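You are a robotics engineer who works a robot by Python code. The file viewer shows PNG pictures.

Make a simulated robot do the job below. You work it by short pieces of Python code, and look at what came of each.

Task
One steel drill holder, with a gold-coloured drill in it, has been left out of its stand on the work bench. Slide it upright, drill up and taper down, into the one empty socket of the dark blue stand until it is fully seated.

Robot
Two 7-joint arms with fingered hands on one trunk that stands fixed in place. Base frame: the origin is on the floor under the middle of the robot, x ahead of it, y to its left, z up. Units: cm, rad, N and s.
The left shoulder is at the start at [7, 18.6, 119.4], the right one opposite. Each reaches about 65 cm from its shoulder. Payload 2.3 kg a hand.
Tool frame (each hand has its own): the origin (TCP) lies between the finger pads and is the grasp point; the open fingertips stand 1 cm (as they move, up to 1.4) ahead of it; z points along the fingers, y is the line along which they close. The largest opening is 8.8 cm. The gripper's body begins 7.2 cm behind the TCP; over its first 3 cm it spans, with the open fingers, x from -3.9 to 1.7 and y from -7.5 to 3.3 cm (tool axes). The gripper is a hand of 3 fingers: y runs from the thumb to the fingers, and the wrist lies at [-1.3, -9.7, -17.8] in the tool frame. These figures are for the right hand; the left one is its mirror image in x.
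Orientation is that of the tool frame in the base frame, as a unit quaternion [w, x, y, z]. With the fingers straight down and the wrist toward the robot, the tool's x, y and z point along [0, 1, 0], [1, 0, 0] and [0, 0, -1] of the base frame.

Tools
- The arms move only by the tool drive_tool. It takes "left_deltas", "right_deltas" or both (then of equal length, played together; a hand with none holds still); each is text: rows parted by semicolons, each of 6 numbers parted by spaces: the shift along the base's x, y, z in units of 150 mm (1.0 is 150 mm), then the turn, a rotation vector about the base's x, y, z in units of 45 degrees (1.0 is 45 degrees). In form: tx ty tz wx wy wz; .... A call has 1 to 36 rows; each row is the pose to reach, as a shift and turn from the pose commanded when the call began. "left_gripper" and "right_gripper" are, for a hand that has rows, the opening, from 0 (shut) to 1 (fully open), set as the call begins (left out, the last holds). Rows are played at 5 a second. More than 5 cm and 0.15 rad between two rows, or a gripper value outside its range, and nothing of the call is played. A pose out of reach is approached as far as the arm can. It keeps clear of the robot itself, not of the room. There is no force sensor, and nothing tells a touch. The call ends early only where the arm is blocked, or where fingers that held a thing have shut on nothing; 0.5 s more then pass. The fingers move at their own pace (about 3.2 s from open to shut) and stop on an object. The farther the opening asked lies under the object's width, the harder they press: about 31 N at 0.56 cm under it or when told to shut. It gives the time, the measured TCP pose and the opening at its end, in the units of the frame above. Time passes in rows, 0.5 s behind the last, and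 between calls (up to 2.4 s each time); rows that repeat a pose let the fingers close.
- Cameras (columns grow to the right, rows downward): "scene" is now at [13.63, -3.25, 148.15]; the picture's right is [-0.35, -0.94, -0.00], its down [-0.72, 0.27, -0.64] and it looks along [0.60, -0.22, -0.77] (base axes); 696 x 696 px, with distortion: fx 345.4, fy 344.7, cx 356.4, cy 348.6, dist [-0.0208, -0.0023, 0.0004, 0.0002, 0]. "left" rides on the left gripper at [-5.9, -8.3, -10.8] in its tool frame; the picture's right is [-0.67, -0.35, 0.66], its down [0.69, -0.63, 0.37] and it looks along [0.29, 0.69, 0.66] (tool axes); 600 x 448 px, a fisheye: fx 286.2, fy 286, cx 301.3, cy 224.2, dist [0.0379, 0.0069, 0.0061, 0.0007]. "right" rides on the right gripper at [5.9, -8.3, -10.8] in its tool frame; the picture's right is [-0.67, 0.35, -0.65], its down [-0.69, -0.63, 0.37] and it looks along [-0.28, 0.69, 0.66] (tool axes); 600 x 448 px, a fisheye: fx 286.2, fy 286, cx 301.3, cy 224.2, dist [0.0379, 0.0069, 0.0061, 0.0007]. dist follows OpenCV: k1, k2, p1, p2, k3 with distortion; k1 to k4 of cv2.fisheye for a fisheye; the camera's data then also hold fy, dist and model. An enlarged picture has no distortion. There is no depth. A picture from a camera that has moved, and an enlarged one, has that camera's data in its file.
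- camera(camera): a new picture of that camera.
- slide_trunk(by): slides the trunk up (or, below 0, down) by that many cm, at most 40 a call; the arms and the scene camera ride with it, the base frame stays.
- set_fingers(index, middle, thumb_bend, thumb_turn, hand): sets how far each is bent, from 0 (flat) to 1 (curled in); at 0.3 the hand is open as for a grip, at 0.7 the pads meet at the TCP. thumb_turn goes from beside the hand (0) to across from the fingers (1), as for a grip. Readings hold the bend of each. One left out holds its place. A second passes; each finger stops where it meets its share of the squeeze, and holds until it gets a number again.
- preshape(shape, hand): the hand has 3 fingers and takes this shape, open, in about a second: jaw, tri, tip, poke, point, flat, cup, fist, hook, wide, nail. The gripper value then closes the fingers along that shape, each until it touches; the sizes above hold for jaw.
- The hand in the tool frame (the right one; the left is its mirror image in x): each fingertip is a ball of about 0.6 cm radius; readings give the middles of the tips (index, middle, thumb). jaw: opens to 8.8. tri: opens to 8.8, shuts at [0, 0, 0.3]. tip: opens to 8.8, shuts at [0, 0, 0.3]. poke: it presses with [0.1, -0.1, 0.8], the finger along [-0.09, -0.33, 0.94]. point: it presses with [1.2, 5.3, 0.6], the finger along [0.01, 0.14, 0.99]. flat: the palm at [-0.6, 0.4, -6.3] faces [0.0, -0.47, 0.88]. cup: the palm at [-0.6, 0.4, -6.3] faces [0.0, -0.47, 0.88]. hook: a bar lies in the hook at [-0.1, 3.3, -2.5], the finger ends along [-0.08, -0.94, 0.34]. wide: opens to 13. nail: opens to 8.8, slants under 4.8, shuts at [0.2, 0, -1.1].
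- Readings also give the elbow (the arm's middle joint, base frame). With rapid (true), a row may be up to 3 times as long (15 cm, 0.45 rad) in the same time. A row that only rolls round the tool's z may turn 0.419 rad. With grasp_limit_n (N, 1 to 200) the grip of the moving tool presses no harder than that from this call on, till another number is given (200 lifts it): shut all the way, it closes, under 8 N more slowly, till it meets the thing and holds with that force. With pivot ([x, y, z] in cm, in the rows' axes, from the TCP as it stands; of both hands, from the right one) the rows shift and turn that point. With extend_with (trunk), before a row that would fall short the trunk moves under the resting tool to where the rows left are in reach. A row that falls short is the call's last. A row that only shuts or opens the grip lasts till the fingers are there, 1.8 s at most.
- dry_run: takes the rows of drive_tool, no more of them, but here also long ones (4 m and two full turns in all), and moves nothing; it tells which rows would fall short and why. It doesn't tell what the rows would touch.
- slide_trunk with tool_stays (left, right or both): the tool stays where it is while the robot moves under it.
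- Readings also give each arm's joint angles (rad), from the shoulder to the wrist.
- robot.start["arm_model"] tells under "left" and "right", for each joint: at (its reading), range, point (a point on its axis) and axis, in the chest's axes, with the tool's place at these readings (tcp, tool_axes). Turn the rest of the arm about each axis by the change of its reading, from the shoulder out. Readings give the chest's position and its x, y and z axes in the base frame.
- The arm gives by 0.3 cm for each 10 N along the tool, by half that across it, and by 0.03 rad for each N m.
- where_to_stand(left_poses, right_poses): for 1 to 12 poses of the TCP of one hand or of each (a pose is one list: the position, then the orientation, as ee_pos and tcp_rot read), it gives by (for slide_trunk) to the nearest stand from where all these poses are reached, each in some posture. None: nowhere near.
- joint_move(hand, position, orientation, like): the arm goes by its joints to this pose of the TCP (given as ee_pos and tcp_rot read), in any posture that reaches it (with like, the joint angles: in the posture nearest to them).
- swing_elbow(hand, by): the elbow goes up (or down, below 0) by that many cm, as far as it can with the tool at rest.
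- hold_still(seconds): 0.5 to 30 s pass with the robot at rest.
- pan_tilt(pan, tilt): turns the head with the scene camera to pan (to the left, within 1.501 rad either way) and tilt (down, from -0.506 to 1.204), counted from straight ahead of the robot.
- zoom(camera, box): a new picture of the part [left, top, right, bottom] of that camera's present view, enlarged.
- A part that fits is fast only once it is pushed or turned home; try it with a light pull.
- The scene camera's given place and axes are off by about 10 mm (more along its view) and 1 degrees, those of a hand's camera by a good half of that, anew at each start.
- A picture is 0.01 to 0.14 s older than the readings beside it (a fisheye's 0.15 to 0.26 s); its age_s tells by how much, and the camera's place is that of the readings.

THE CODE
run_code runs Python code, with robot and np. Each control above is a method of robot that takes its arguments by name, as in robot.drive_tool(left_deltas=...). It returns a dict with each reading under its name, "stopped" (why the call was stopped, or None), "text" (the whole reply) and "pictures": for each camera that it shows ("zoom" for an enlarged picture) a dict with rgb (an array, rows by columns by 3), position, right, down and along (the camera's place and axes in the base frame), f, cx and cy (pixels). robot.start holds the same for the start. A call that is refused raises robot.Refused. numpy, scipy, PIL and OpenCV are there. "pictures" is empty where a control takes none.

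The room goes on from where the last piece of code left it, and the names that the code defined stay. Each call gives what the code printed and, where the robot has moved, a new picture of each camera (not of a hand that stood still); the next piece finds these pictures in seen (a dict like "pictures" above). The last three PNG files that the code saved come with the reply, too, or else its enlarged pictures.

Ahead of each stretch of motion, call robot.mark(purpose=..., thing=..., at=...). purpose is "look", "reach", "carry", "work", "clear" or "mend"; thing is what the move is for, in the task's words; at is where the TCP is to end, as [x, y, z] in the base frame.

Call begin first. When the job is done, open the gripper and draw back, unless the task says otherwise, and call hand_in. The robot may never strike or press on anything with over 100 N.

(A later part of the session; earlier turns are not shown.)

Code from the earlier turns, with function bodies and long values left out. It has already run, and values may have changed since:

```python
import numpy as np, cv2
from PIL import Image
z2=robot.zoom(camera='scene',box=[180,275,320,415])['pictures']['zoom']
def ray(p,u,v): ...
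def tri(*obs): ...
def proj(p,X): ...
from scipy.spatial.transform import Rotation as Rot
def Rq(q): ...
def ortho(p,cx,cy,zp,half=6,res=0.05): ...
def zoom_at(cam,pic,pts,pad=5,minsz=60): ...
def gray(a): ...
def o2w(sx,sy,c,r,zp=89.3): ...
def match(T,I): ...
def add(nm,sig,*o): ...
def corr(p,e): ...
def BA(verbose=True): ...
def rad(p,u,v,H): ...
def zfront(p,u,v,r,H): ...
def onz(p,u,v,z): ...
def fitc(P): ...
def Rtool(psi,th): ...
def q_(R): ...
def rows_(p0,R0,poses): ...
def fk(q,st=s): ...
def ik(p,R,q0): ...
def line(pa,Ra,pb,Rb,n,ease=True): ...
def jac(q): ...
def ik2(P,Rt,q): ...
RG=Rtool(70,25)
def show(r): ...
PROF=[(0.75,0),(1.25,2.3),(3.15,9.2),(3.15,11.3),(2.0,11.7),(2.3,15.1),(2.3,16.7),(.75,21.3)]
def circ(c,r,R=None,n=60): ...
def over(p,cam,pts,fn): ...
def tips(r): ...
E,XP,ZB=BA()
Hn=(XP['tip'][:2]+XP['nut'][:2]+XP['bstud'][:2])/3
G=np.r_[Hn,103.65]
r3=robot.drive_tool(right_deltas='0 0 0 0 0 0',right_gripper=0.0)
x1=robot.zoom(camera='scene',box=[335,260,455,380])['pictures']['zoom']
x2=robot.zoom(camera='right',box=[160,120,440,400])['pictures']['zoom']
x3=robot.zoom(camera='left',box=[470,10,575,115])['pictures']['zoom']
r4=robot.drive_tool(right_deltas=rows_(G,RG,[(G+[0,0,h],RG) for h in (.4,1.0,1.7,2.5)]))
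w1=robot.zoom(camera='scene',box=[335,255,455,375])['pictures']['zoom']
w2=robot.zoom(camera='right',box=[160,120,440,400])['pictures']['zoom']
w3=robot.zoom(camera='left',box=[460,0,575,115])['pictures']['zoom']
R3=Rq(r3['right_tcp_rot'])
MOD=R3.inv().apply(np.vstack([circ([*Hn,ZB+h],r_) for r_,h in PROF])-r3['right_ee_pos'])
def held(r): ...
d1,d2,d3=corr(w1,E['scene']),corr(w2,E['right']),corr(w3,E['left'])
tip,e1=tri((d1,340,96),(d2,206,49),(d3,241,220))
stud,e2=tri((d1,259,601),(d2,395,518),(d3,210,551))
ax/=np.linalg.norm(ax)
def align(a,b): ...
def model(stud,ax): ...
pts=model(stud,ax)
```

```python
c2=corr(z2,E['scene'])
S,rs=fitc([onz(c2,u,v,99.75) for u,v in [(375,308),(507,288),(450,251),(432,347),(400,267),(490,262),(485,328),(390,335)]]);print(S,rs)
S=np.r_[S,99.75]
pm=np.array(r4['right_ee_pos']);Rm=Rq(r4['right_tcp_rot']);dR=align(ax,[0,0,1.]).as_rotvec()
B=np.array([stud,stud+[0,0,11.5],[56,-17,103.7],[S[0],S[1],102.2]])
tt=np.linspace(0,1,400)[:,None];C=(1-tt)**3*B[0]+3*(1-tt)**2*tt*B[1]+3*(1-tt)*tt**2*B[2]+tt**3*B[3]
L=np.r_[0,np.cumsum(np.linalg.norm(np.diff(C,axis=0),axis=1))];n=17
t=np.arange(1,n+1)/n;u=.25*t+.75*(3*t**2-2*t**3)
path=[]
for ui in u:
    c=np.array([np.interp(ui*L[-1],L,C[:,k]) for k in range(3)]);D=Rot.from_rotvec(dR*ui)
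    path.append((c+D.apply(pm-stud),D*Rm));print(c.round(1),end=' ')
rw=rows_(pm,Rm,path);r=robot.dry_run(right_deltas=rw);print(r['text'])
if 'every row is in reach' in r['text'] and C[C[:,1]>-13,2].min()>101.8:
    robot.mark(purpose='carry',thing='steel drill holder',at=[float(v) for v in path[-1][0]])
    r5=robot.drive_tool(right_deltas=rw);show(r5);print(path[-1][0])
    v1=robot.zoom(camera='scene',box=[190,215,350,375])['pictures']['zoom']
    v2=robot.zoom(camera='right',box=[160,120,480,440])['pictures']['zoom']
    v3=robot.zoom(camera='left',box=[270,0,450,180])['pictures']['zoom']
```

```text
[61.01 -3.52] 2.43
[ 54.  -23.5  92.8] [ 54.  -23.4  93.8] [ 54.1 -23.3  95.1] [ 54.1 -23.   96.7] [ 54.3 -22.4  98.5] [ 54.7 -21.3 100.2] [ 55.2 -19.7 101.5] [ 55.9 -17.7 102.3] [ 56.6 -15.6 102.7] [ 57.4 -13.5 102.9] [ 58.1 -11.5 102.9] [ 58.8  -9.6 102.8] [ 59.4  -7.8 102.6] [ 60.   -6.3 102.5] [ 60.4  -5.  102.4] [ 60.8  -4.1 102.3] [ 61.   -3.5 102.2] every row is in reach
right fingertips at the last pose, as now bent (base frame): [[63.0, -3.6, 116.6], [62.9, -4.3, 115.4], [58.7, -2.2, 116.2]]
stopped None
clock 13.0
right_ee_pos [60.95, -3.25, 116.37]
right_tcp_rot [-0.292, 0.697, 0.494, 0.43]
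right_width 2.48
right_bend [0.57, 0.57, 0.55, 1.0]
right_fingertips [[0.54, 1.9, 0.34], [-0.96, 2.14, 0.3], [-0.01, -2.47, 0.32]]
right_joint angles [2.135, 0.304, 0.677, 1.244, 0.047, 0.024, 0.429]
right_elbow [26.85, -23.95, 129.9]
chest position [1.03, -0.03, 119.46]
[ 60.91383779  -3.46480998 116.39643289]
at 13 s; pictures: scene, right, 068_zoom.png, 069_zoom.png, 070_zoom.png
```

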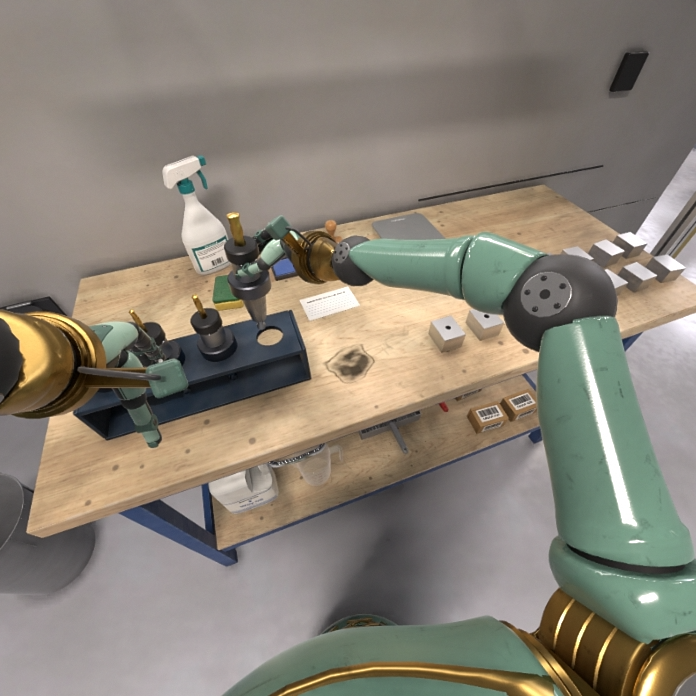

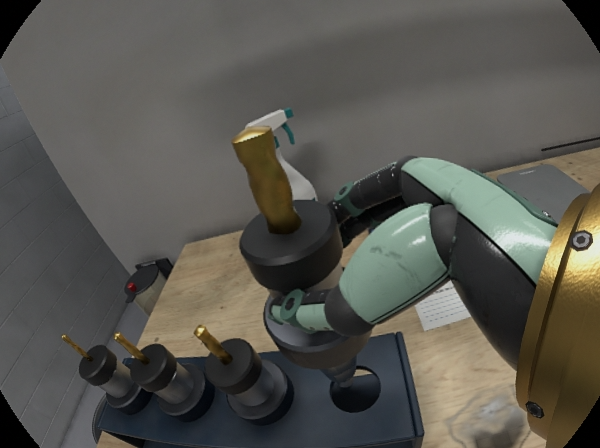

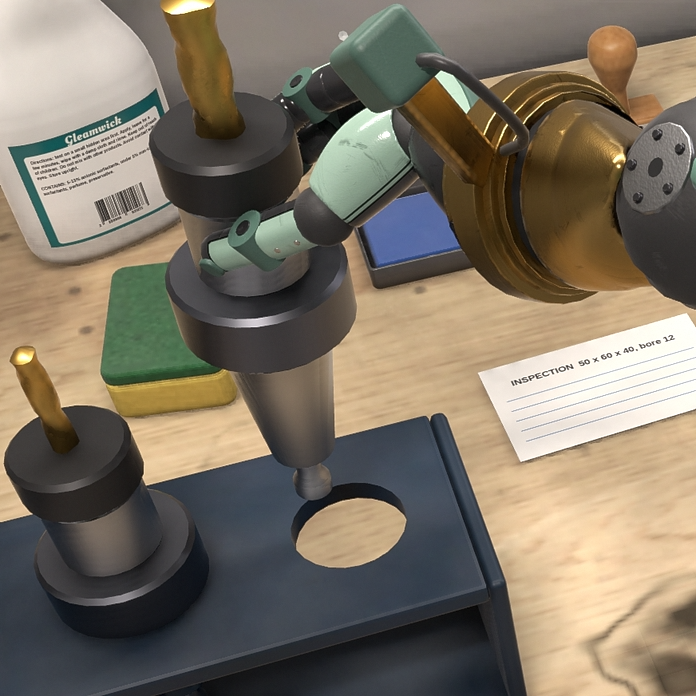

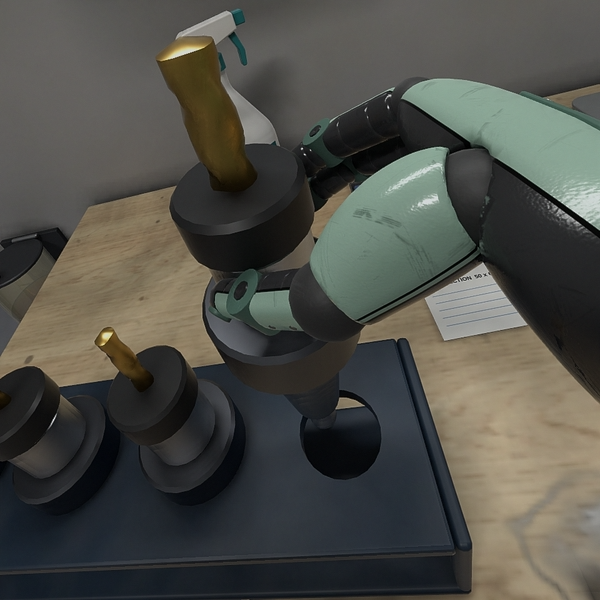

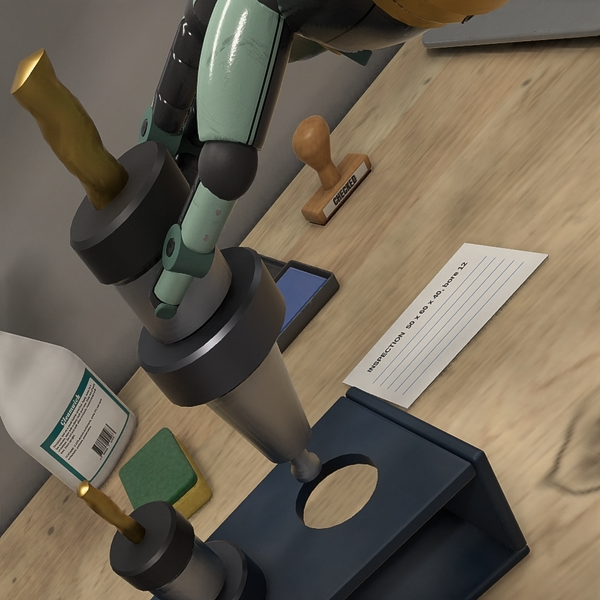

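```python
d1,d2,d3=corr(v1,E['scene']),corr(v2,E['right']),corr(v3,E['left'])
tip,e1=tri((d1,187,1),(d2,185,49),(d3,28,71))
ball,e2=tri((d1,313,483),(d2,323,417),(d3,305,467))
so,e3=tri((d1,349,525),(d2,341,435),(d3,337,491))
print(tip,e1,ball,e2,so,e3)
print(fitc([onz(d1,u,v,99.75) for u,v in [(291,533),(407,517),(356,483),(341,568)]]),fitc([onz(d2,u,v,99.75) for u,v in [(300,432),(382,437),(344,479),(345,391)]]),fitc([onz(d3,u,v,99.75) for u,v in [(296,507),(378,476),(352,453),(321,529)]]))
ax=(tip-ball);print(np.linalg.norm(ax));ax/=np.linalg.norm(ax);print(ax,np.degrees(np.arccos(ax[2])))
stud=tip-21.42*ax;print(stud,stud+9.2*ax)
pts=np.vstack([model(stud,ax),circ(S,2.43)])
over(v1,'scene',pts,'a.png');over(v2,'right',pts,'b.png');over(v3,'left',pts,'c.png')
```

```text
[ 60.82  -3.44 123.76] [0.14, 0.11, 0.11] [ 60.92  -2.79 102.72] [0.18, 0.12, 0.06] [61.21 -3.46 99.46] [0.06, 0.07, 0.04]
(array([60.99, -3.53]), np.float64(2.44)) (array([61.33, -3.38]), np.float64(2.43)) (array([60.97, -3.36]), np.float64(2.45))
21.050275532638526
[-0.00475053 -0.03087846  0.99951186] 1.7903114013120978
[ 60.92175639  -2.77858348 102.35045601] [ 60.8780515   -3.06266527 111.5459651 ]
at 13 s; pictures: a.png, b.png, c.png
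```

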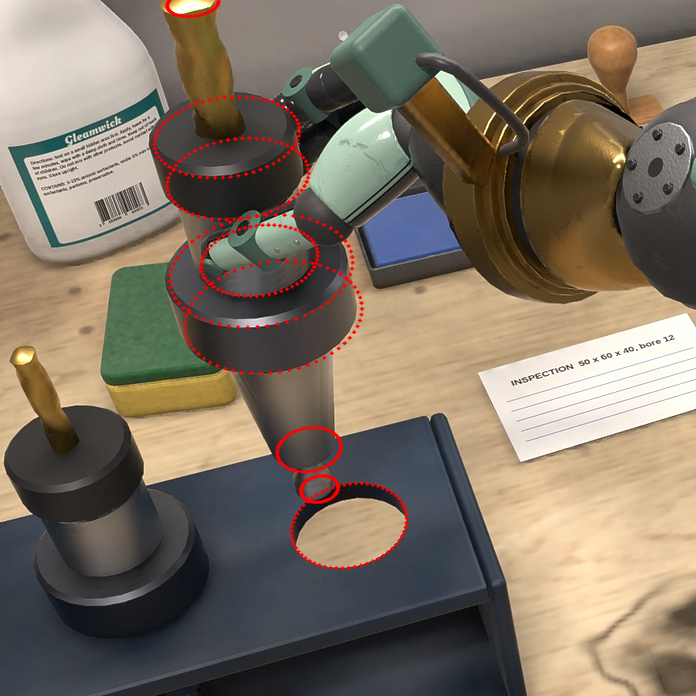

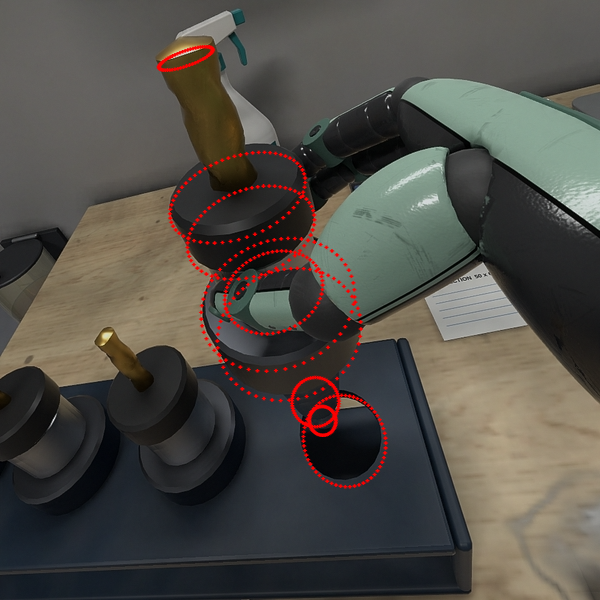

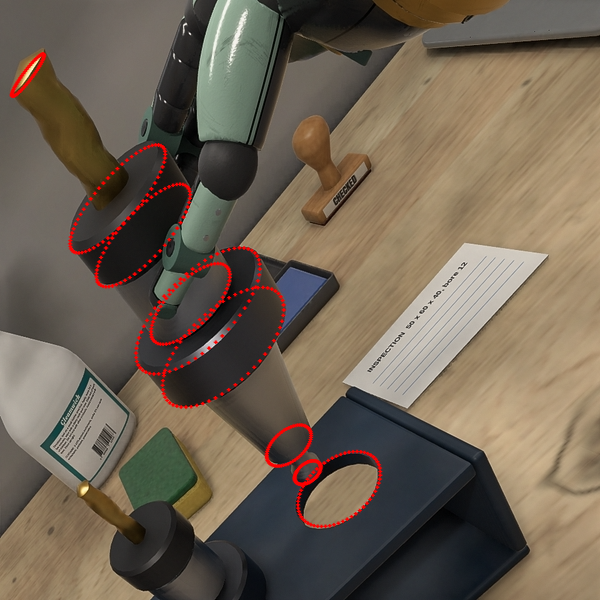

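```python
pm=np.array(r5['right_ee_pos']);Rm=Rq(r5['right_tcp_rot']);dR=align(ax,[0,0,1.]).as_rotvec()
F=stud+9.2*ax;Ft=np.array([61.1,-3.5,101.6]);n=11
t=np.arange(1,n+1)/n;u=.35*t+.65*(3*t**2-2*t**3);path=[]
for ui,ti in zip(u,t):
    k=min(1,ti*2.2);c=np.r_[F[:2]+(Ft-F)[:2]*k,F[2]+(Ft-F)[2]*ui];D=Rot.from_rotvec(dR*k)
    path.append((c+D.apply(pm-F),D*Rm))
rw=rows_(pm,Rm,path);r=robot.dry_run(right_deltas=rw);print(r['text'])
if 'every row is in reach' in r['text']:
    robot.mark(purpose='carry',thing='steel drill holder into the empty socket',at=[float(v) for v in path[-1][0]])
    r6=robot.drive_tool(right_deltas=rw);show(r6);print(path[-1][0])
    v1=robot.zoom(camera='scene',box=[185,250,325,390])['pictures']['zoom']
    v2=robot.zoom(camera='right',box=[160,120,480,440])['pictures']['zoom']
    v3=robot.zoom(camera='left',box=[290,30,460,200])['pictures']['zoom']
```

```text
every row is in reach
right fingertips at the last pose, as now bent (base frame): [[63.2, -3.9, 106.7], [63.1, -4.6, 105.4], [58.9, -2.6, 106.1]]
stopped None
clock 15.7
right_ee_pos [61.17, -3.51, 106.26]
right_tcp_rot [-0.28, 0.705, 0.501, 0.416]
right_width 2.47
right_bend [0.57, 0.57, 0.55, 1.0]
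right_fingertips [[0.54, 1.9, 0.34], [-0.96, 2.14, 0.3], [0.09, -2.49, 0.26]]
right_joint angles [1.798, 0.363, 0.859, 1.203, -0.122, 0.161, 0.302]
right_elbow [28.92, -24.96, 122.97]
chest position [1.04, -0.08, 119.46]
[ 61.19487817  -3.53829193 106.4271229 ]
at 16 s; pictures: scene, right, 074_zoom.png, 075_zoom.png, 076_zoom.png
```

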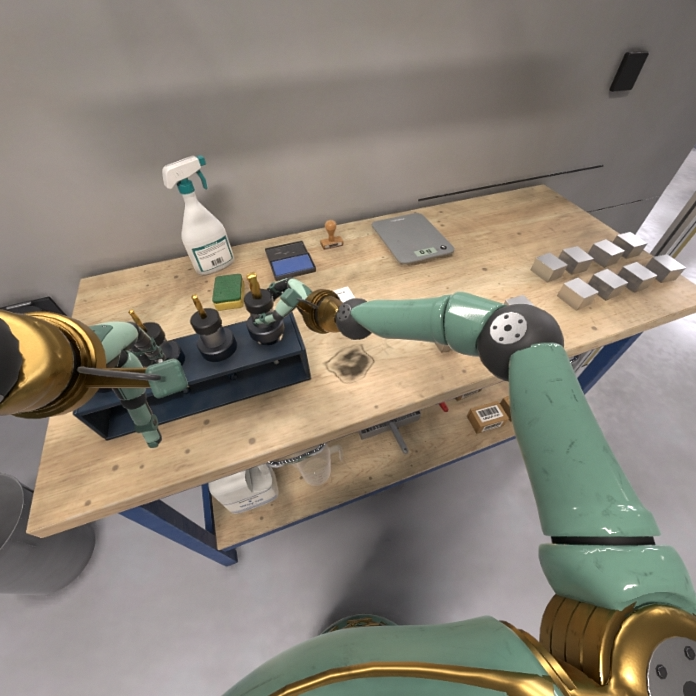

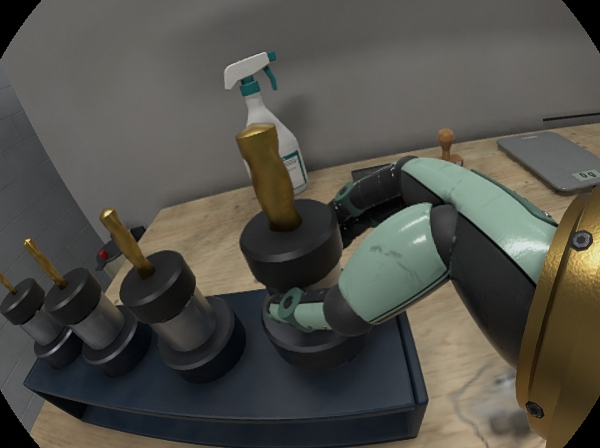

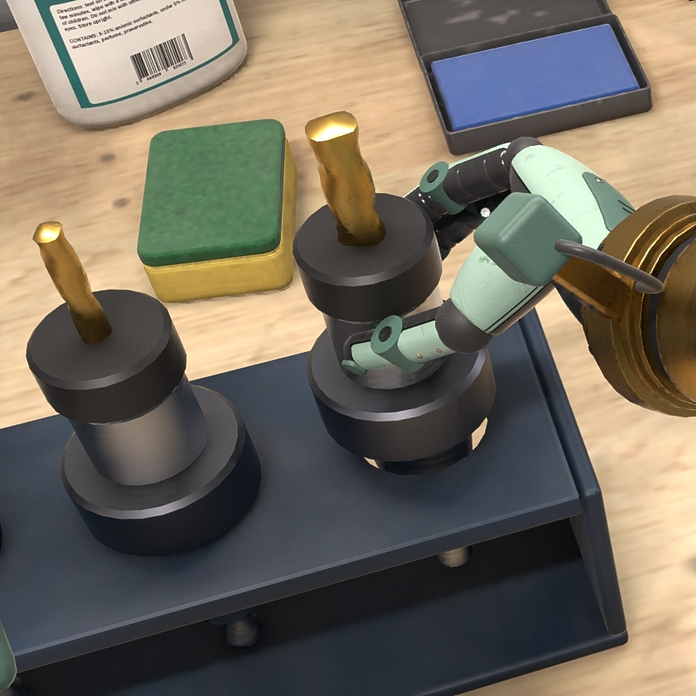

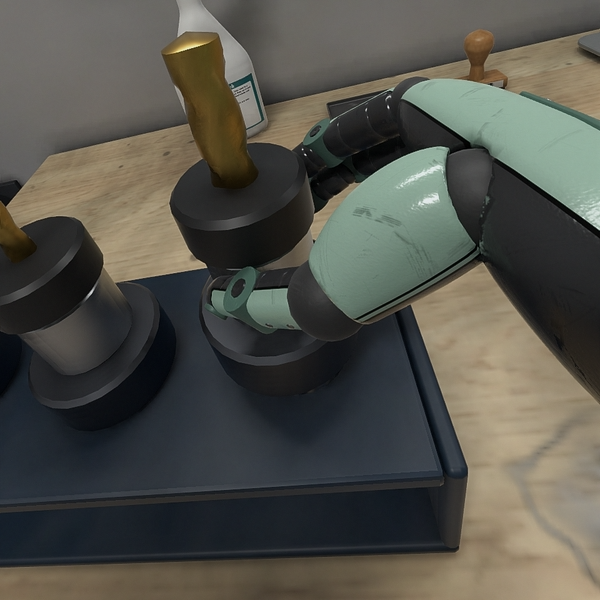

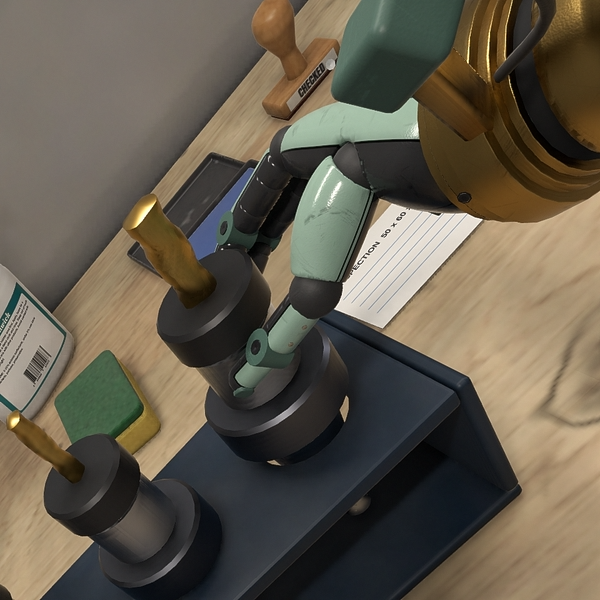

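```python
d1,d2,d3=corr(v1,E['scene']),corr(v2,E['right']),corr(v3,E['left'])
print('tip',tri((d1,331,126),(d2,191,43),(d3,141,211)))
print('nut',tri((d1,364,238),(d2,237,183),(d3,203,293)))
print('neighbour nut',tri((d1,99,335),(d3,80,472)))
print('ball',tri((d1,454,550),(d3,359,502)))
pts=np.vstack([model(np.array([61.1,-3.5,92.3]),np.array([0,1e-6,1.])),circ(S,2.43),model(np.array([61.1,5.5,90.5]),np.array([0,1e-6,1.]))])
over(v1,'scene',pts,'a.png');over(v3,'left',pts,'c.png')
```

```text
tip (array([ 61.41,  -3.56, 113.58]), [0.17, 0.32, 0.15])
nut (array([ 61.75,  -3.51, 108.65]), [0.15, 0.14, 0.01])
neighbour nut (array([ 61.18,   5.52, 107.58]), [0.01, 0.01])
ball (array([61.17, -3.33, 91.85]), [0.11, 0.11])
at 16 s; pictures: a.png, c.png
```

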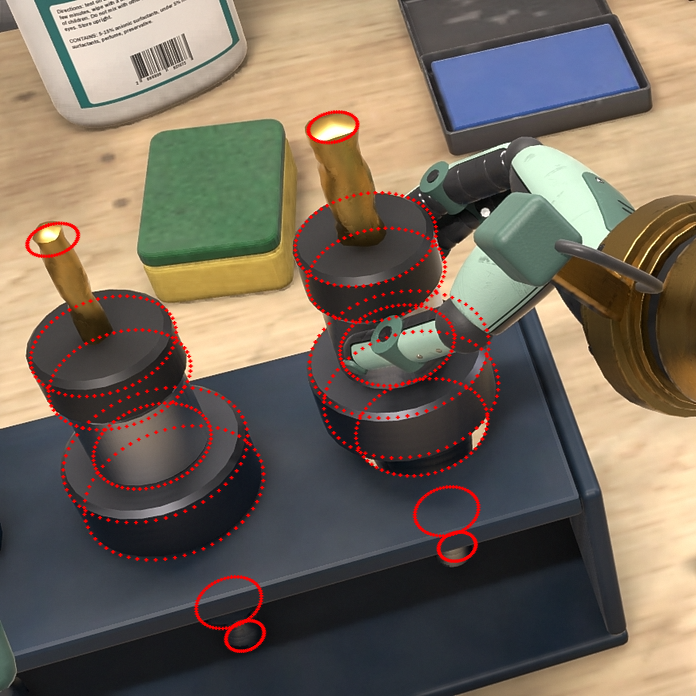

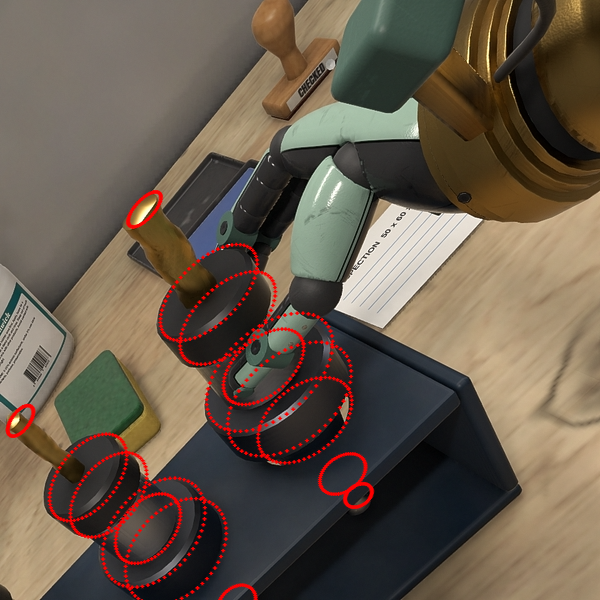

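```python
pm=np.array(r6['right_ee_pos']);Rm=Rq(r6['right_tcp_rot'])
path=[(pm+np.array([-.03,-.06,-2.1])*k,Rm) for k in (.25,.52,.74,.9,1)]
robot.mark(purpose='work',thing='steel drill holder, seated in the socket',at=[float(v) for v in path[-1][0]])
r7=robot.drive_tool(right_deltas=rows_(pm,Rm,path));show(r7);print(path[-1][0])
v1=robot.zoom(camera='scene',box=[185,250,325,390])['pictures']['zoom']
v2=robot.zoom(camera='right',box=[160,120,480,440])['pictures']['zoom']
v3=robot.zoom(camera='left',box=[290,40,460,210])['pictures']['zoom']
pts=np.vstack([model(np.array([61.1,-3.45,90.6]),np.array([0,1e-6,1.])),model(np.array([61.1,5.55,90.6]),np.array([0,1e-6,1.]))])[::2]
over(v1,'scene',pts,'a.png');Image.fromarray(v2['rgb']).save('b.png');over(v3,'left',pts,'c.png')
```

```text
stopped None
clock 17.1
right_ee_pos [61.04, -3.69, 104.51]
right_tcp_rot [-0.278, 0.702, 0.502, 0.421]
right_width 2.47
right_bend [0.57, 0.57, 0.55, 1.0]
right_fingertips [[0.58, 1.97, 0.32], [-0.96, 2.14, 0.3], [0.31, -2.37, 0.26]]
right_joint angles [1.707, 0.374, 0.932, 1.157, -0.183, 0.166, 0.278]
right_elbow [28.89, -25.52, 121.0]
chest position [0.8, 0.06, 119.5]
[ 61.14  -3.57 104.16]
at 17 s; pictures: scene, right, a.png, b.png, c.png
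```

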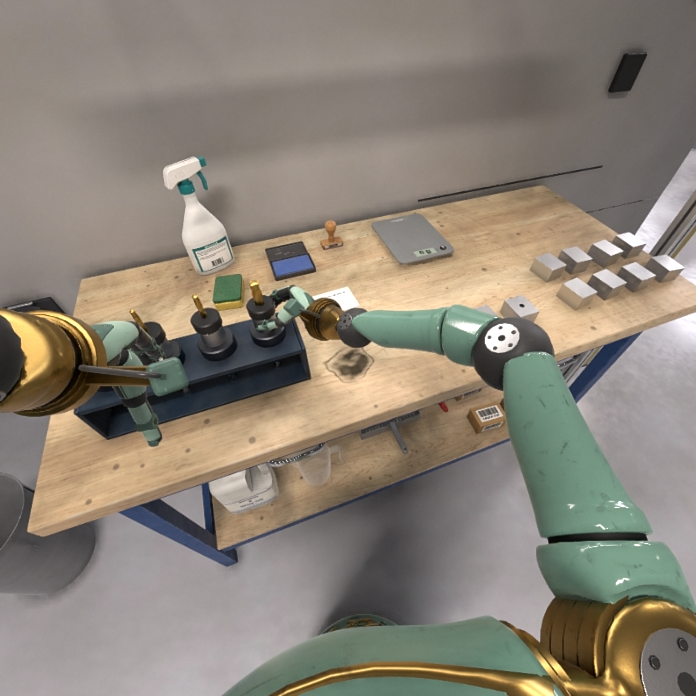

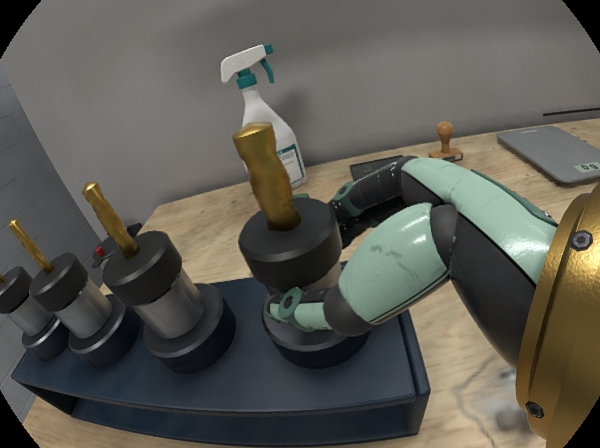

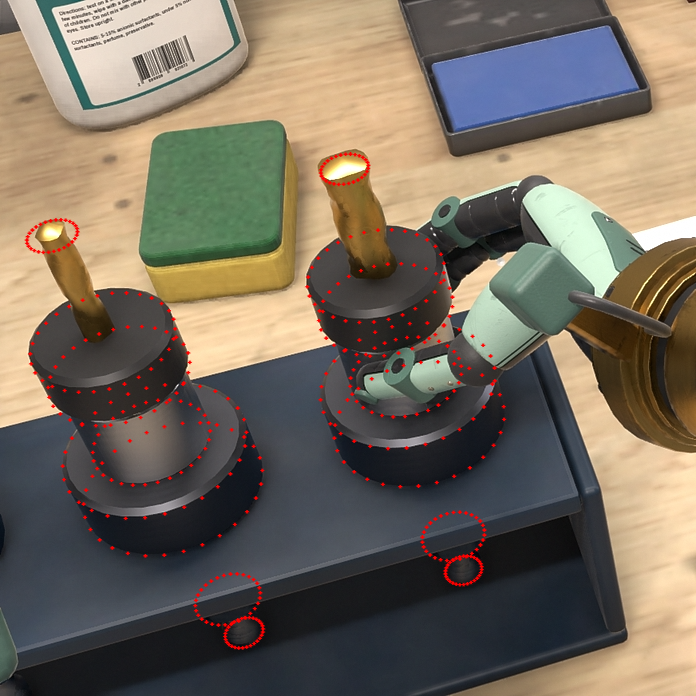

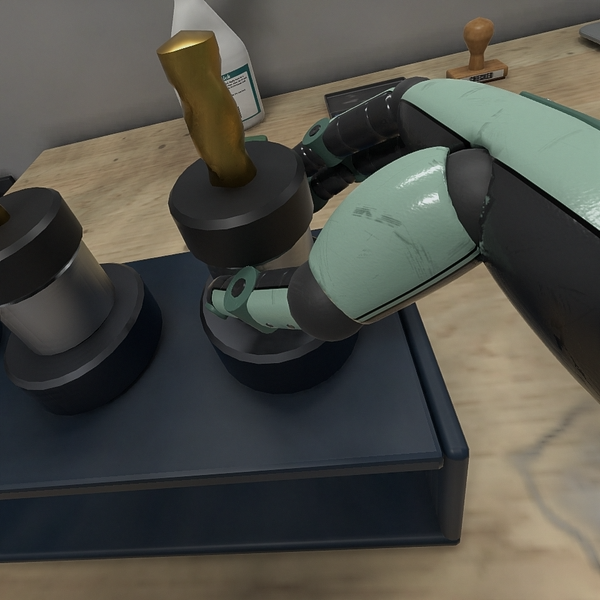

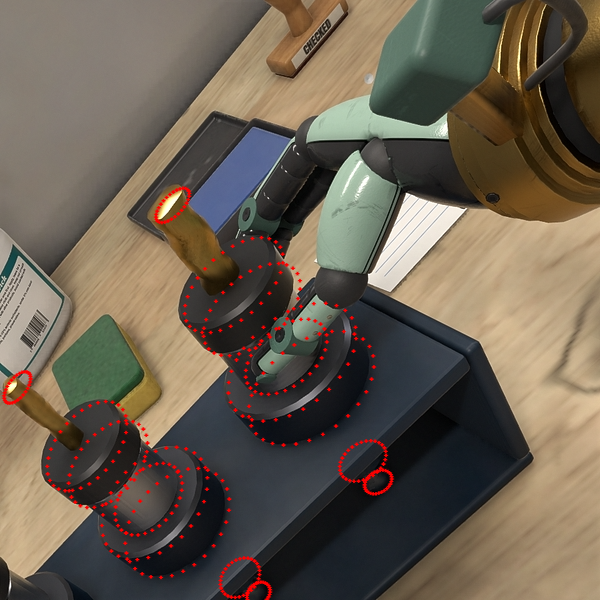

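```python
pm=np.array(r7['right_ee_pos']);Rm=Rq(r7['right_tcp_rot']);a=Rm.apply([0,0,1])
n=8;t=np.arange(1,n+1)/n;u=.35*t+.65*(3*t**2-2*t**3)
path=[(pm-15*a*k+np.array([-2,0,4])*k**3,Rm) for k in u]
rw=rows_(pm,Rm,path);r=robot.dry_run(right_deltas=rw);print(r['text'])
robot.mark(purpose='clear',thing='steel drill holder',at=[float(v) for v in path[-1][0]])
r8=robot.drive_tool(right_deltas='0 0 0 0 0 0',right_gripper=1.0);show(r8)
if r8['right_width']>6.5 and 'every row is in reach' in r['text']:
    r9=robot.drive_tool(right_deltas=rw);show(r9)
v1=robot.zoom(camera='scene',box=[185,260,325,400])['pictures']['zoom']
pr=robot.camera(camera='right')['pictures']['right']
v2=zoom_at('right',pr,[(61,-9,90),(55,-9,90),(55,10,90),(61,10,113),(61,-4,113)])
v3=robot.zoom(camera='left',box=[290,50,460,220])['pictures']['zoom']
```

```text
every row is in reach
right fingertips at the last pose, as now bent (base frame): [[56.5, -16.1, 116.0], [56.4, -16.8, 114.7], [52.3, -14.8, 115.5]]
stopped None
clock 18.8
right_ee_pos [61.02, -3.59, 104.38]
right_tcp_rot [-0.279, 0.704, 0.501, 0.418]
right_width 8.18
right_bend [0.32, 0.31, 0.33, 0.97]
right_fingertips [[0.46, 4.58, 0.34], [-0.91, 4.85, 0.27], [0.06, -5.11, 0.1]]
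right_joint angles [1.696, 0.368, 0.932, 1.143, -0.183, 0.157, 0.279]
right_elbow [29.17, -25.2, 120.71]
chest position [0.64, 0.14, 119.5]
stopped None
clock 20.8
right_ee_pos [54.29, -15.93, 115.77]
right_tcp_rot [-0.279, 0.704, 0.501, 0.418]
right_width 8.25
right_bend [0.32, 0.31, 0.33, 0.97]
right_fingertips [[0.46, 4.58, 0.34], [-0.91, 4.85, 0.27], [0.06, -5.11, 0.1]]
right_joint angles [2.354, 0.827, 0.569, 1.639, -0.134, -0.047, 0.274]
right_elbow [20.1, -34.48, 129.71]
chest position [0.55, -0.11, 119.51]
at 21 s; pictures: scene, right, 086_zoom.png, 088_zoom.png, 089_zoom.png
```

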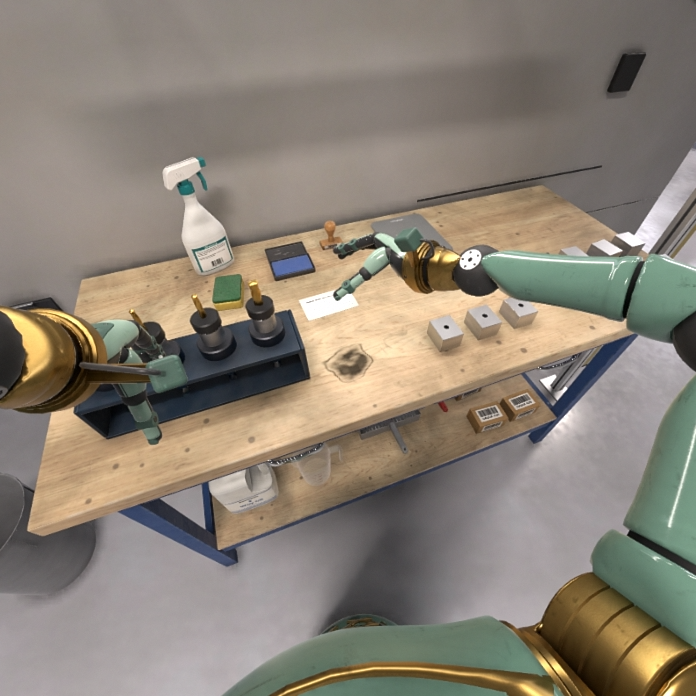

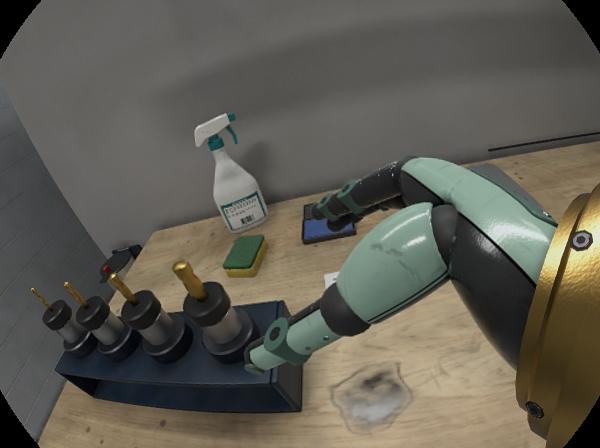

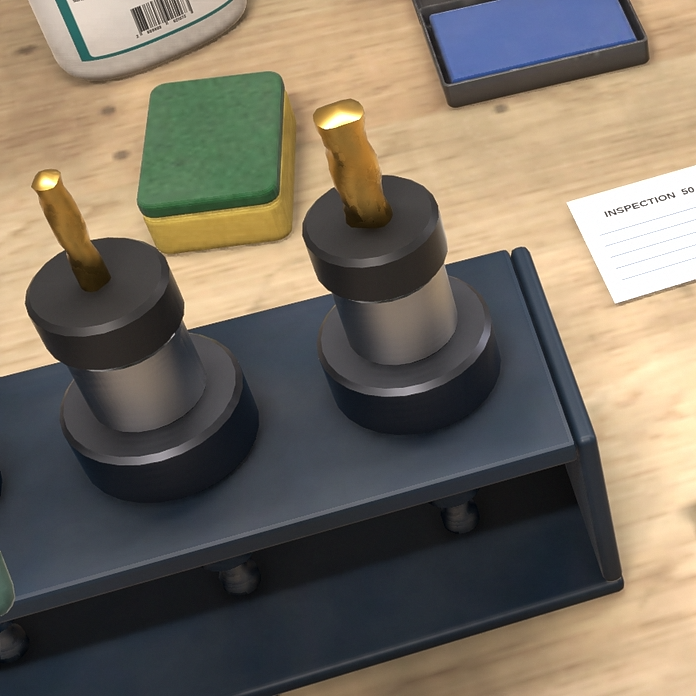

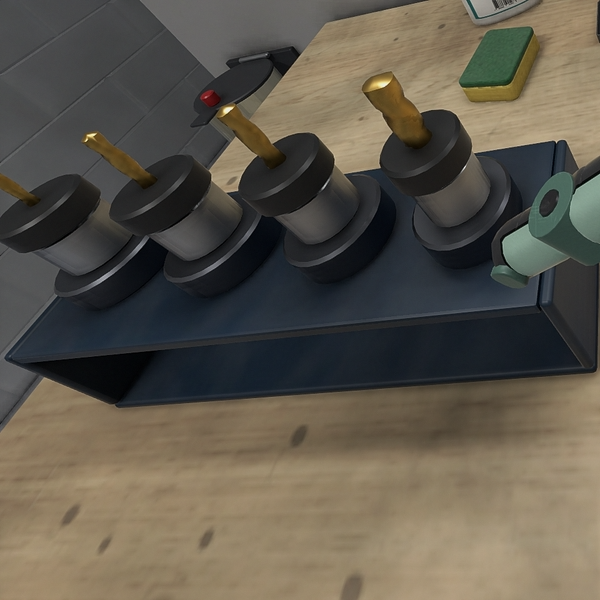

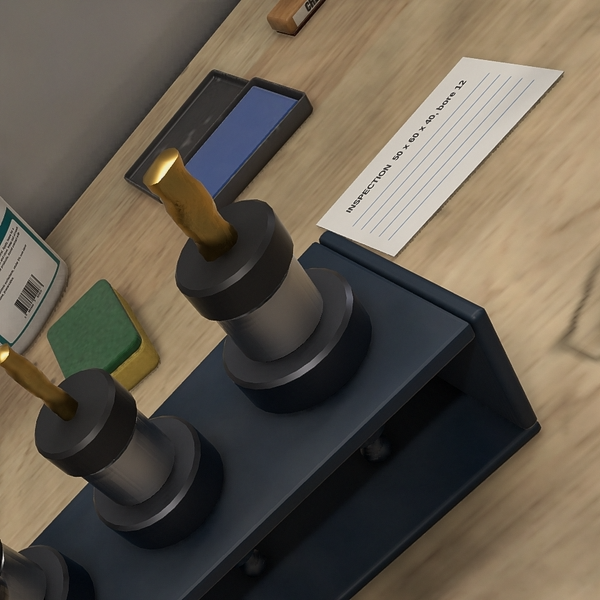

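```python
d1,d2,d3=corr(v1,E['scene']),corr(v2,E['right']),corr(v3,E['left'])
print('tip',tri((d1,339,114),(d2,379,82),(d3,161,166)))
print('nut',tri((d1,372,218),(d2,418,141),(d3,225,245)))
print('neighbour nut',tri((d1,98,283),(d2,280,163),(d3,72,411)))
print('stud',tri((d1,460,517),(d3,375,447)),'neighbour stud',tri((d1,239,577),(d3,252,562)))
print('stand corner',tri((d1,574,444),(d2,537,305),(d3,472,327)),XP['cfr'].round(2))
```

```text
tip (array([ 61.41,  -3.4 , 111.96]), [0.13, 0.13, 0.05])
nut (array([ 61.16,  -3.46, 107.57]), [0.1, 0.12, 0.06])
neighbour nut (array([ 61.25,   5.59, 107.58]), [0.11, 0.08, 0.07])
stud (array([61.79, -3.48, 90.05]), [0.11, 0.11]) neighbour stud (array([62.2 ,  5.75, 89.66]), [0.07, 0.07])
stand corner (array([56.  , -8.16, 99.11]), [0.08, 0.06, 0.05]) [55.53 -8.07 99.69]
at 21 s; pictures: none, as the robot has not moved
```

Request:
hand_in()

```text
Handed in.
```

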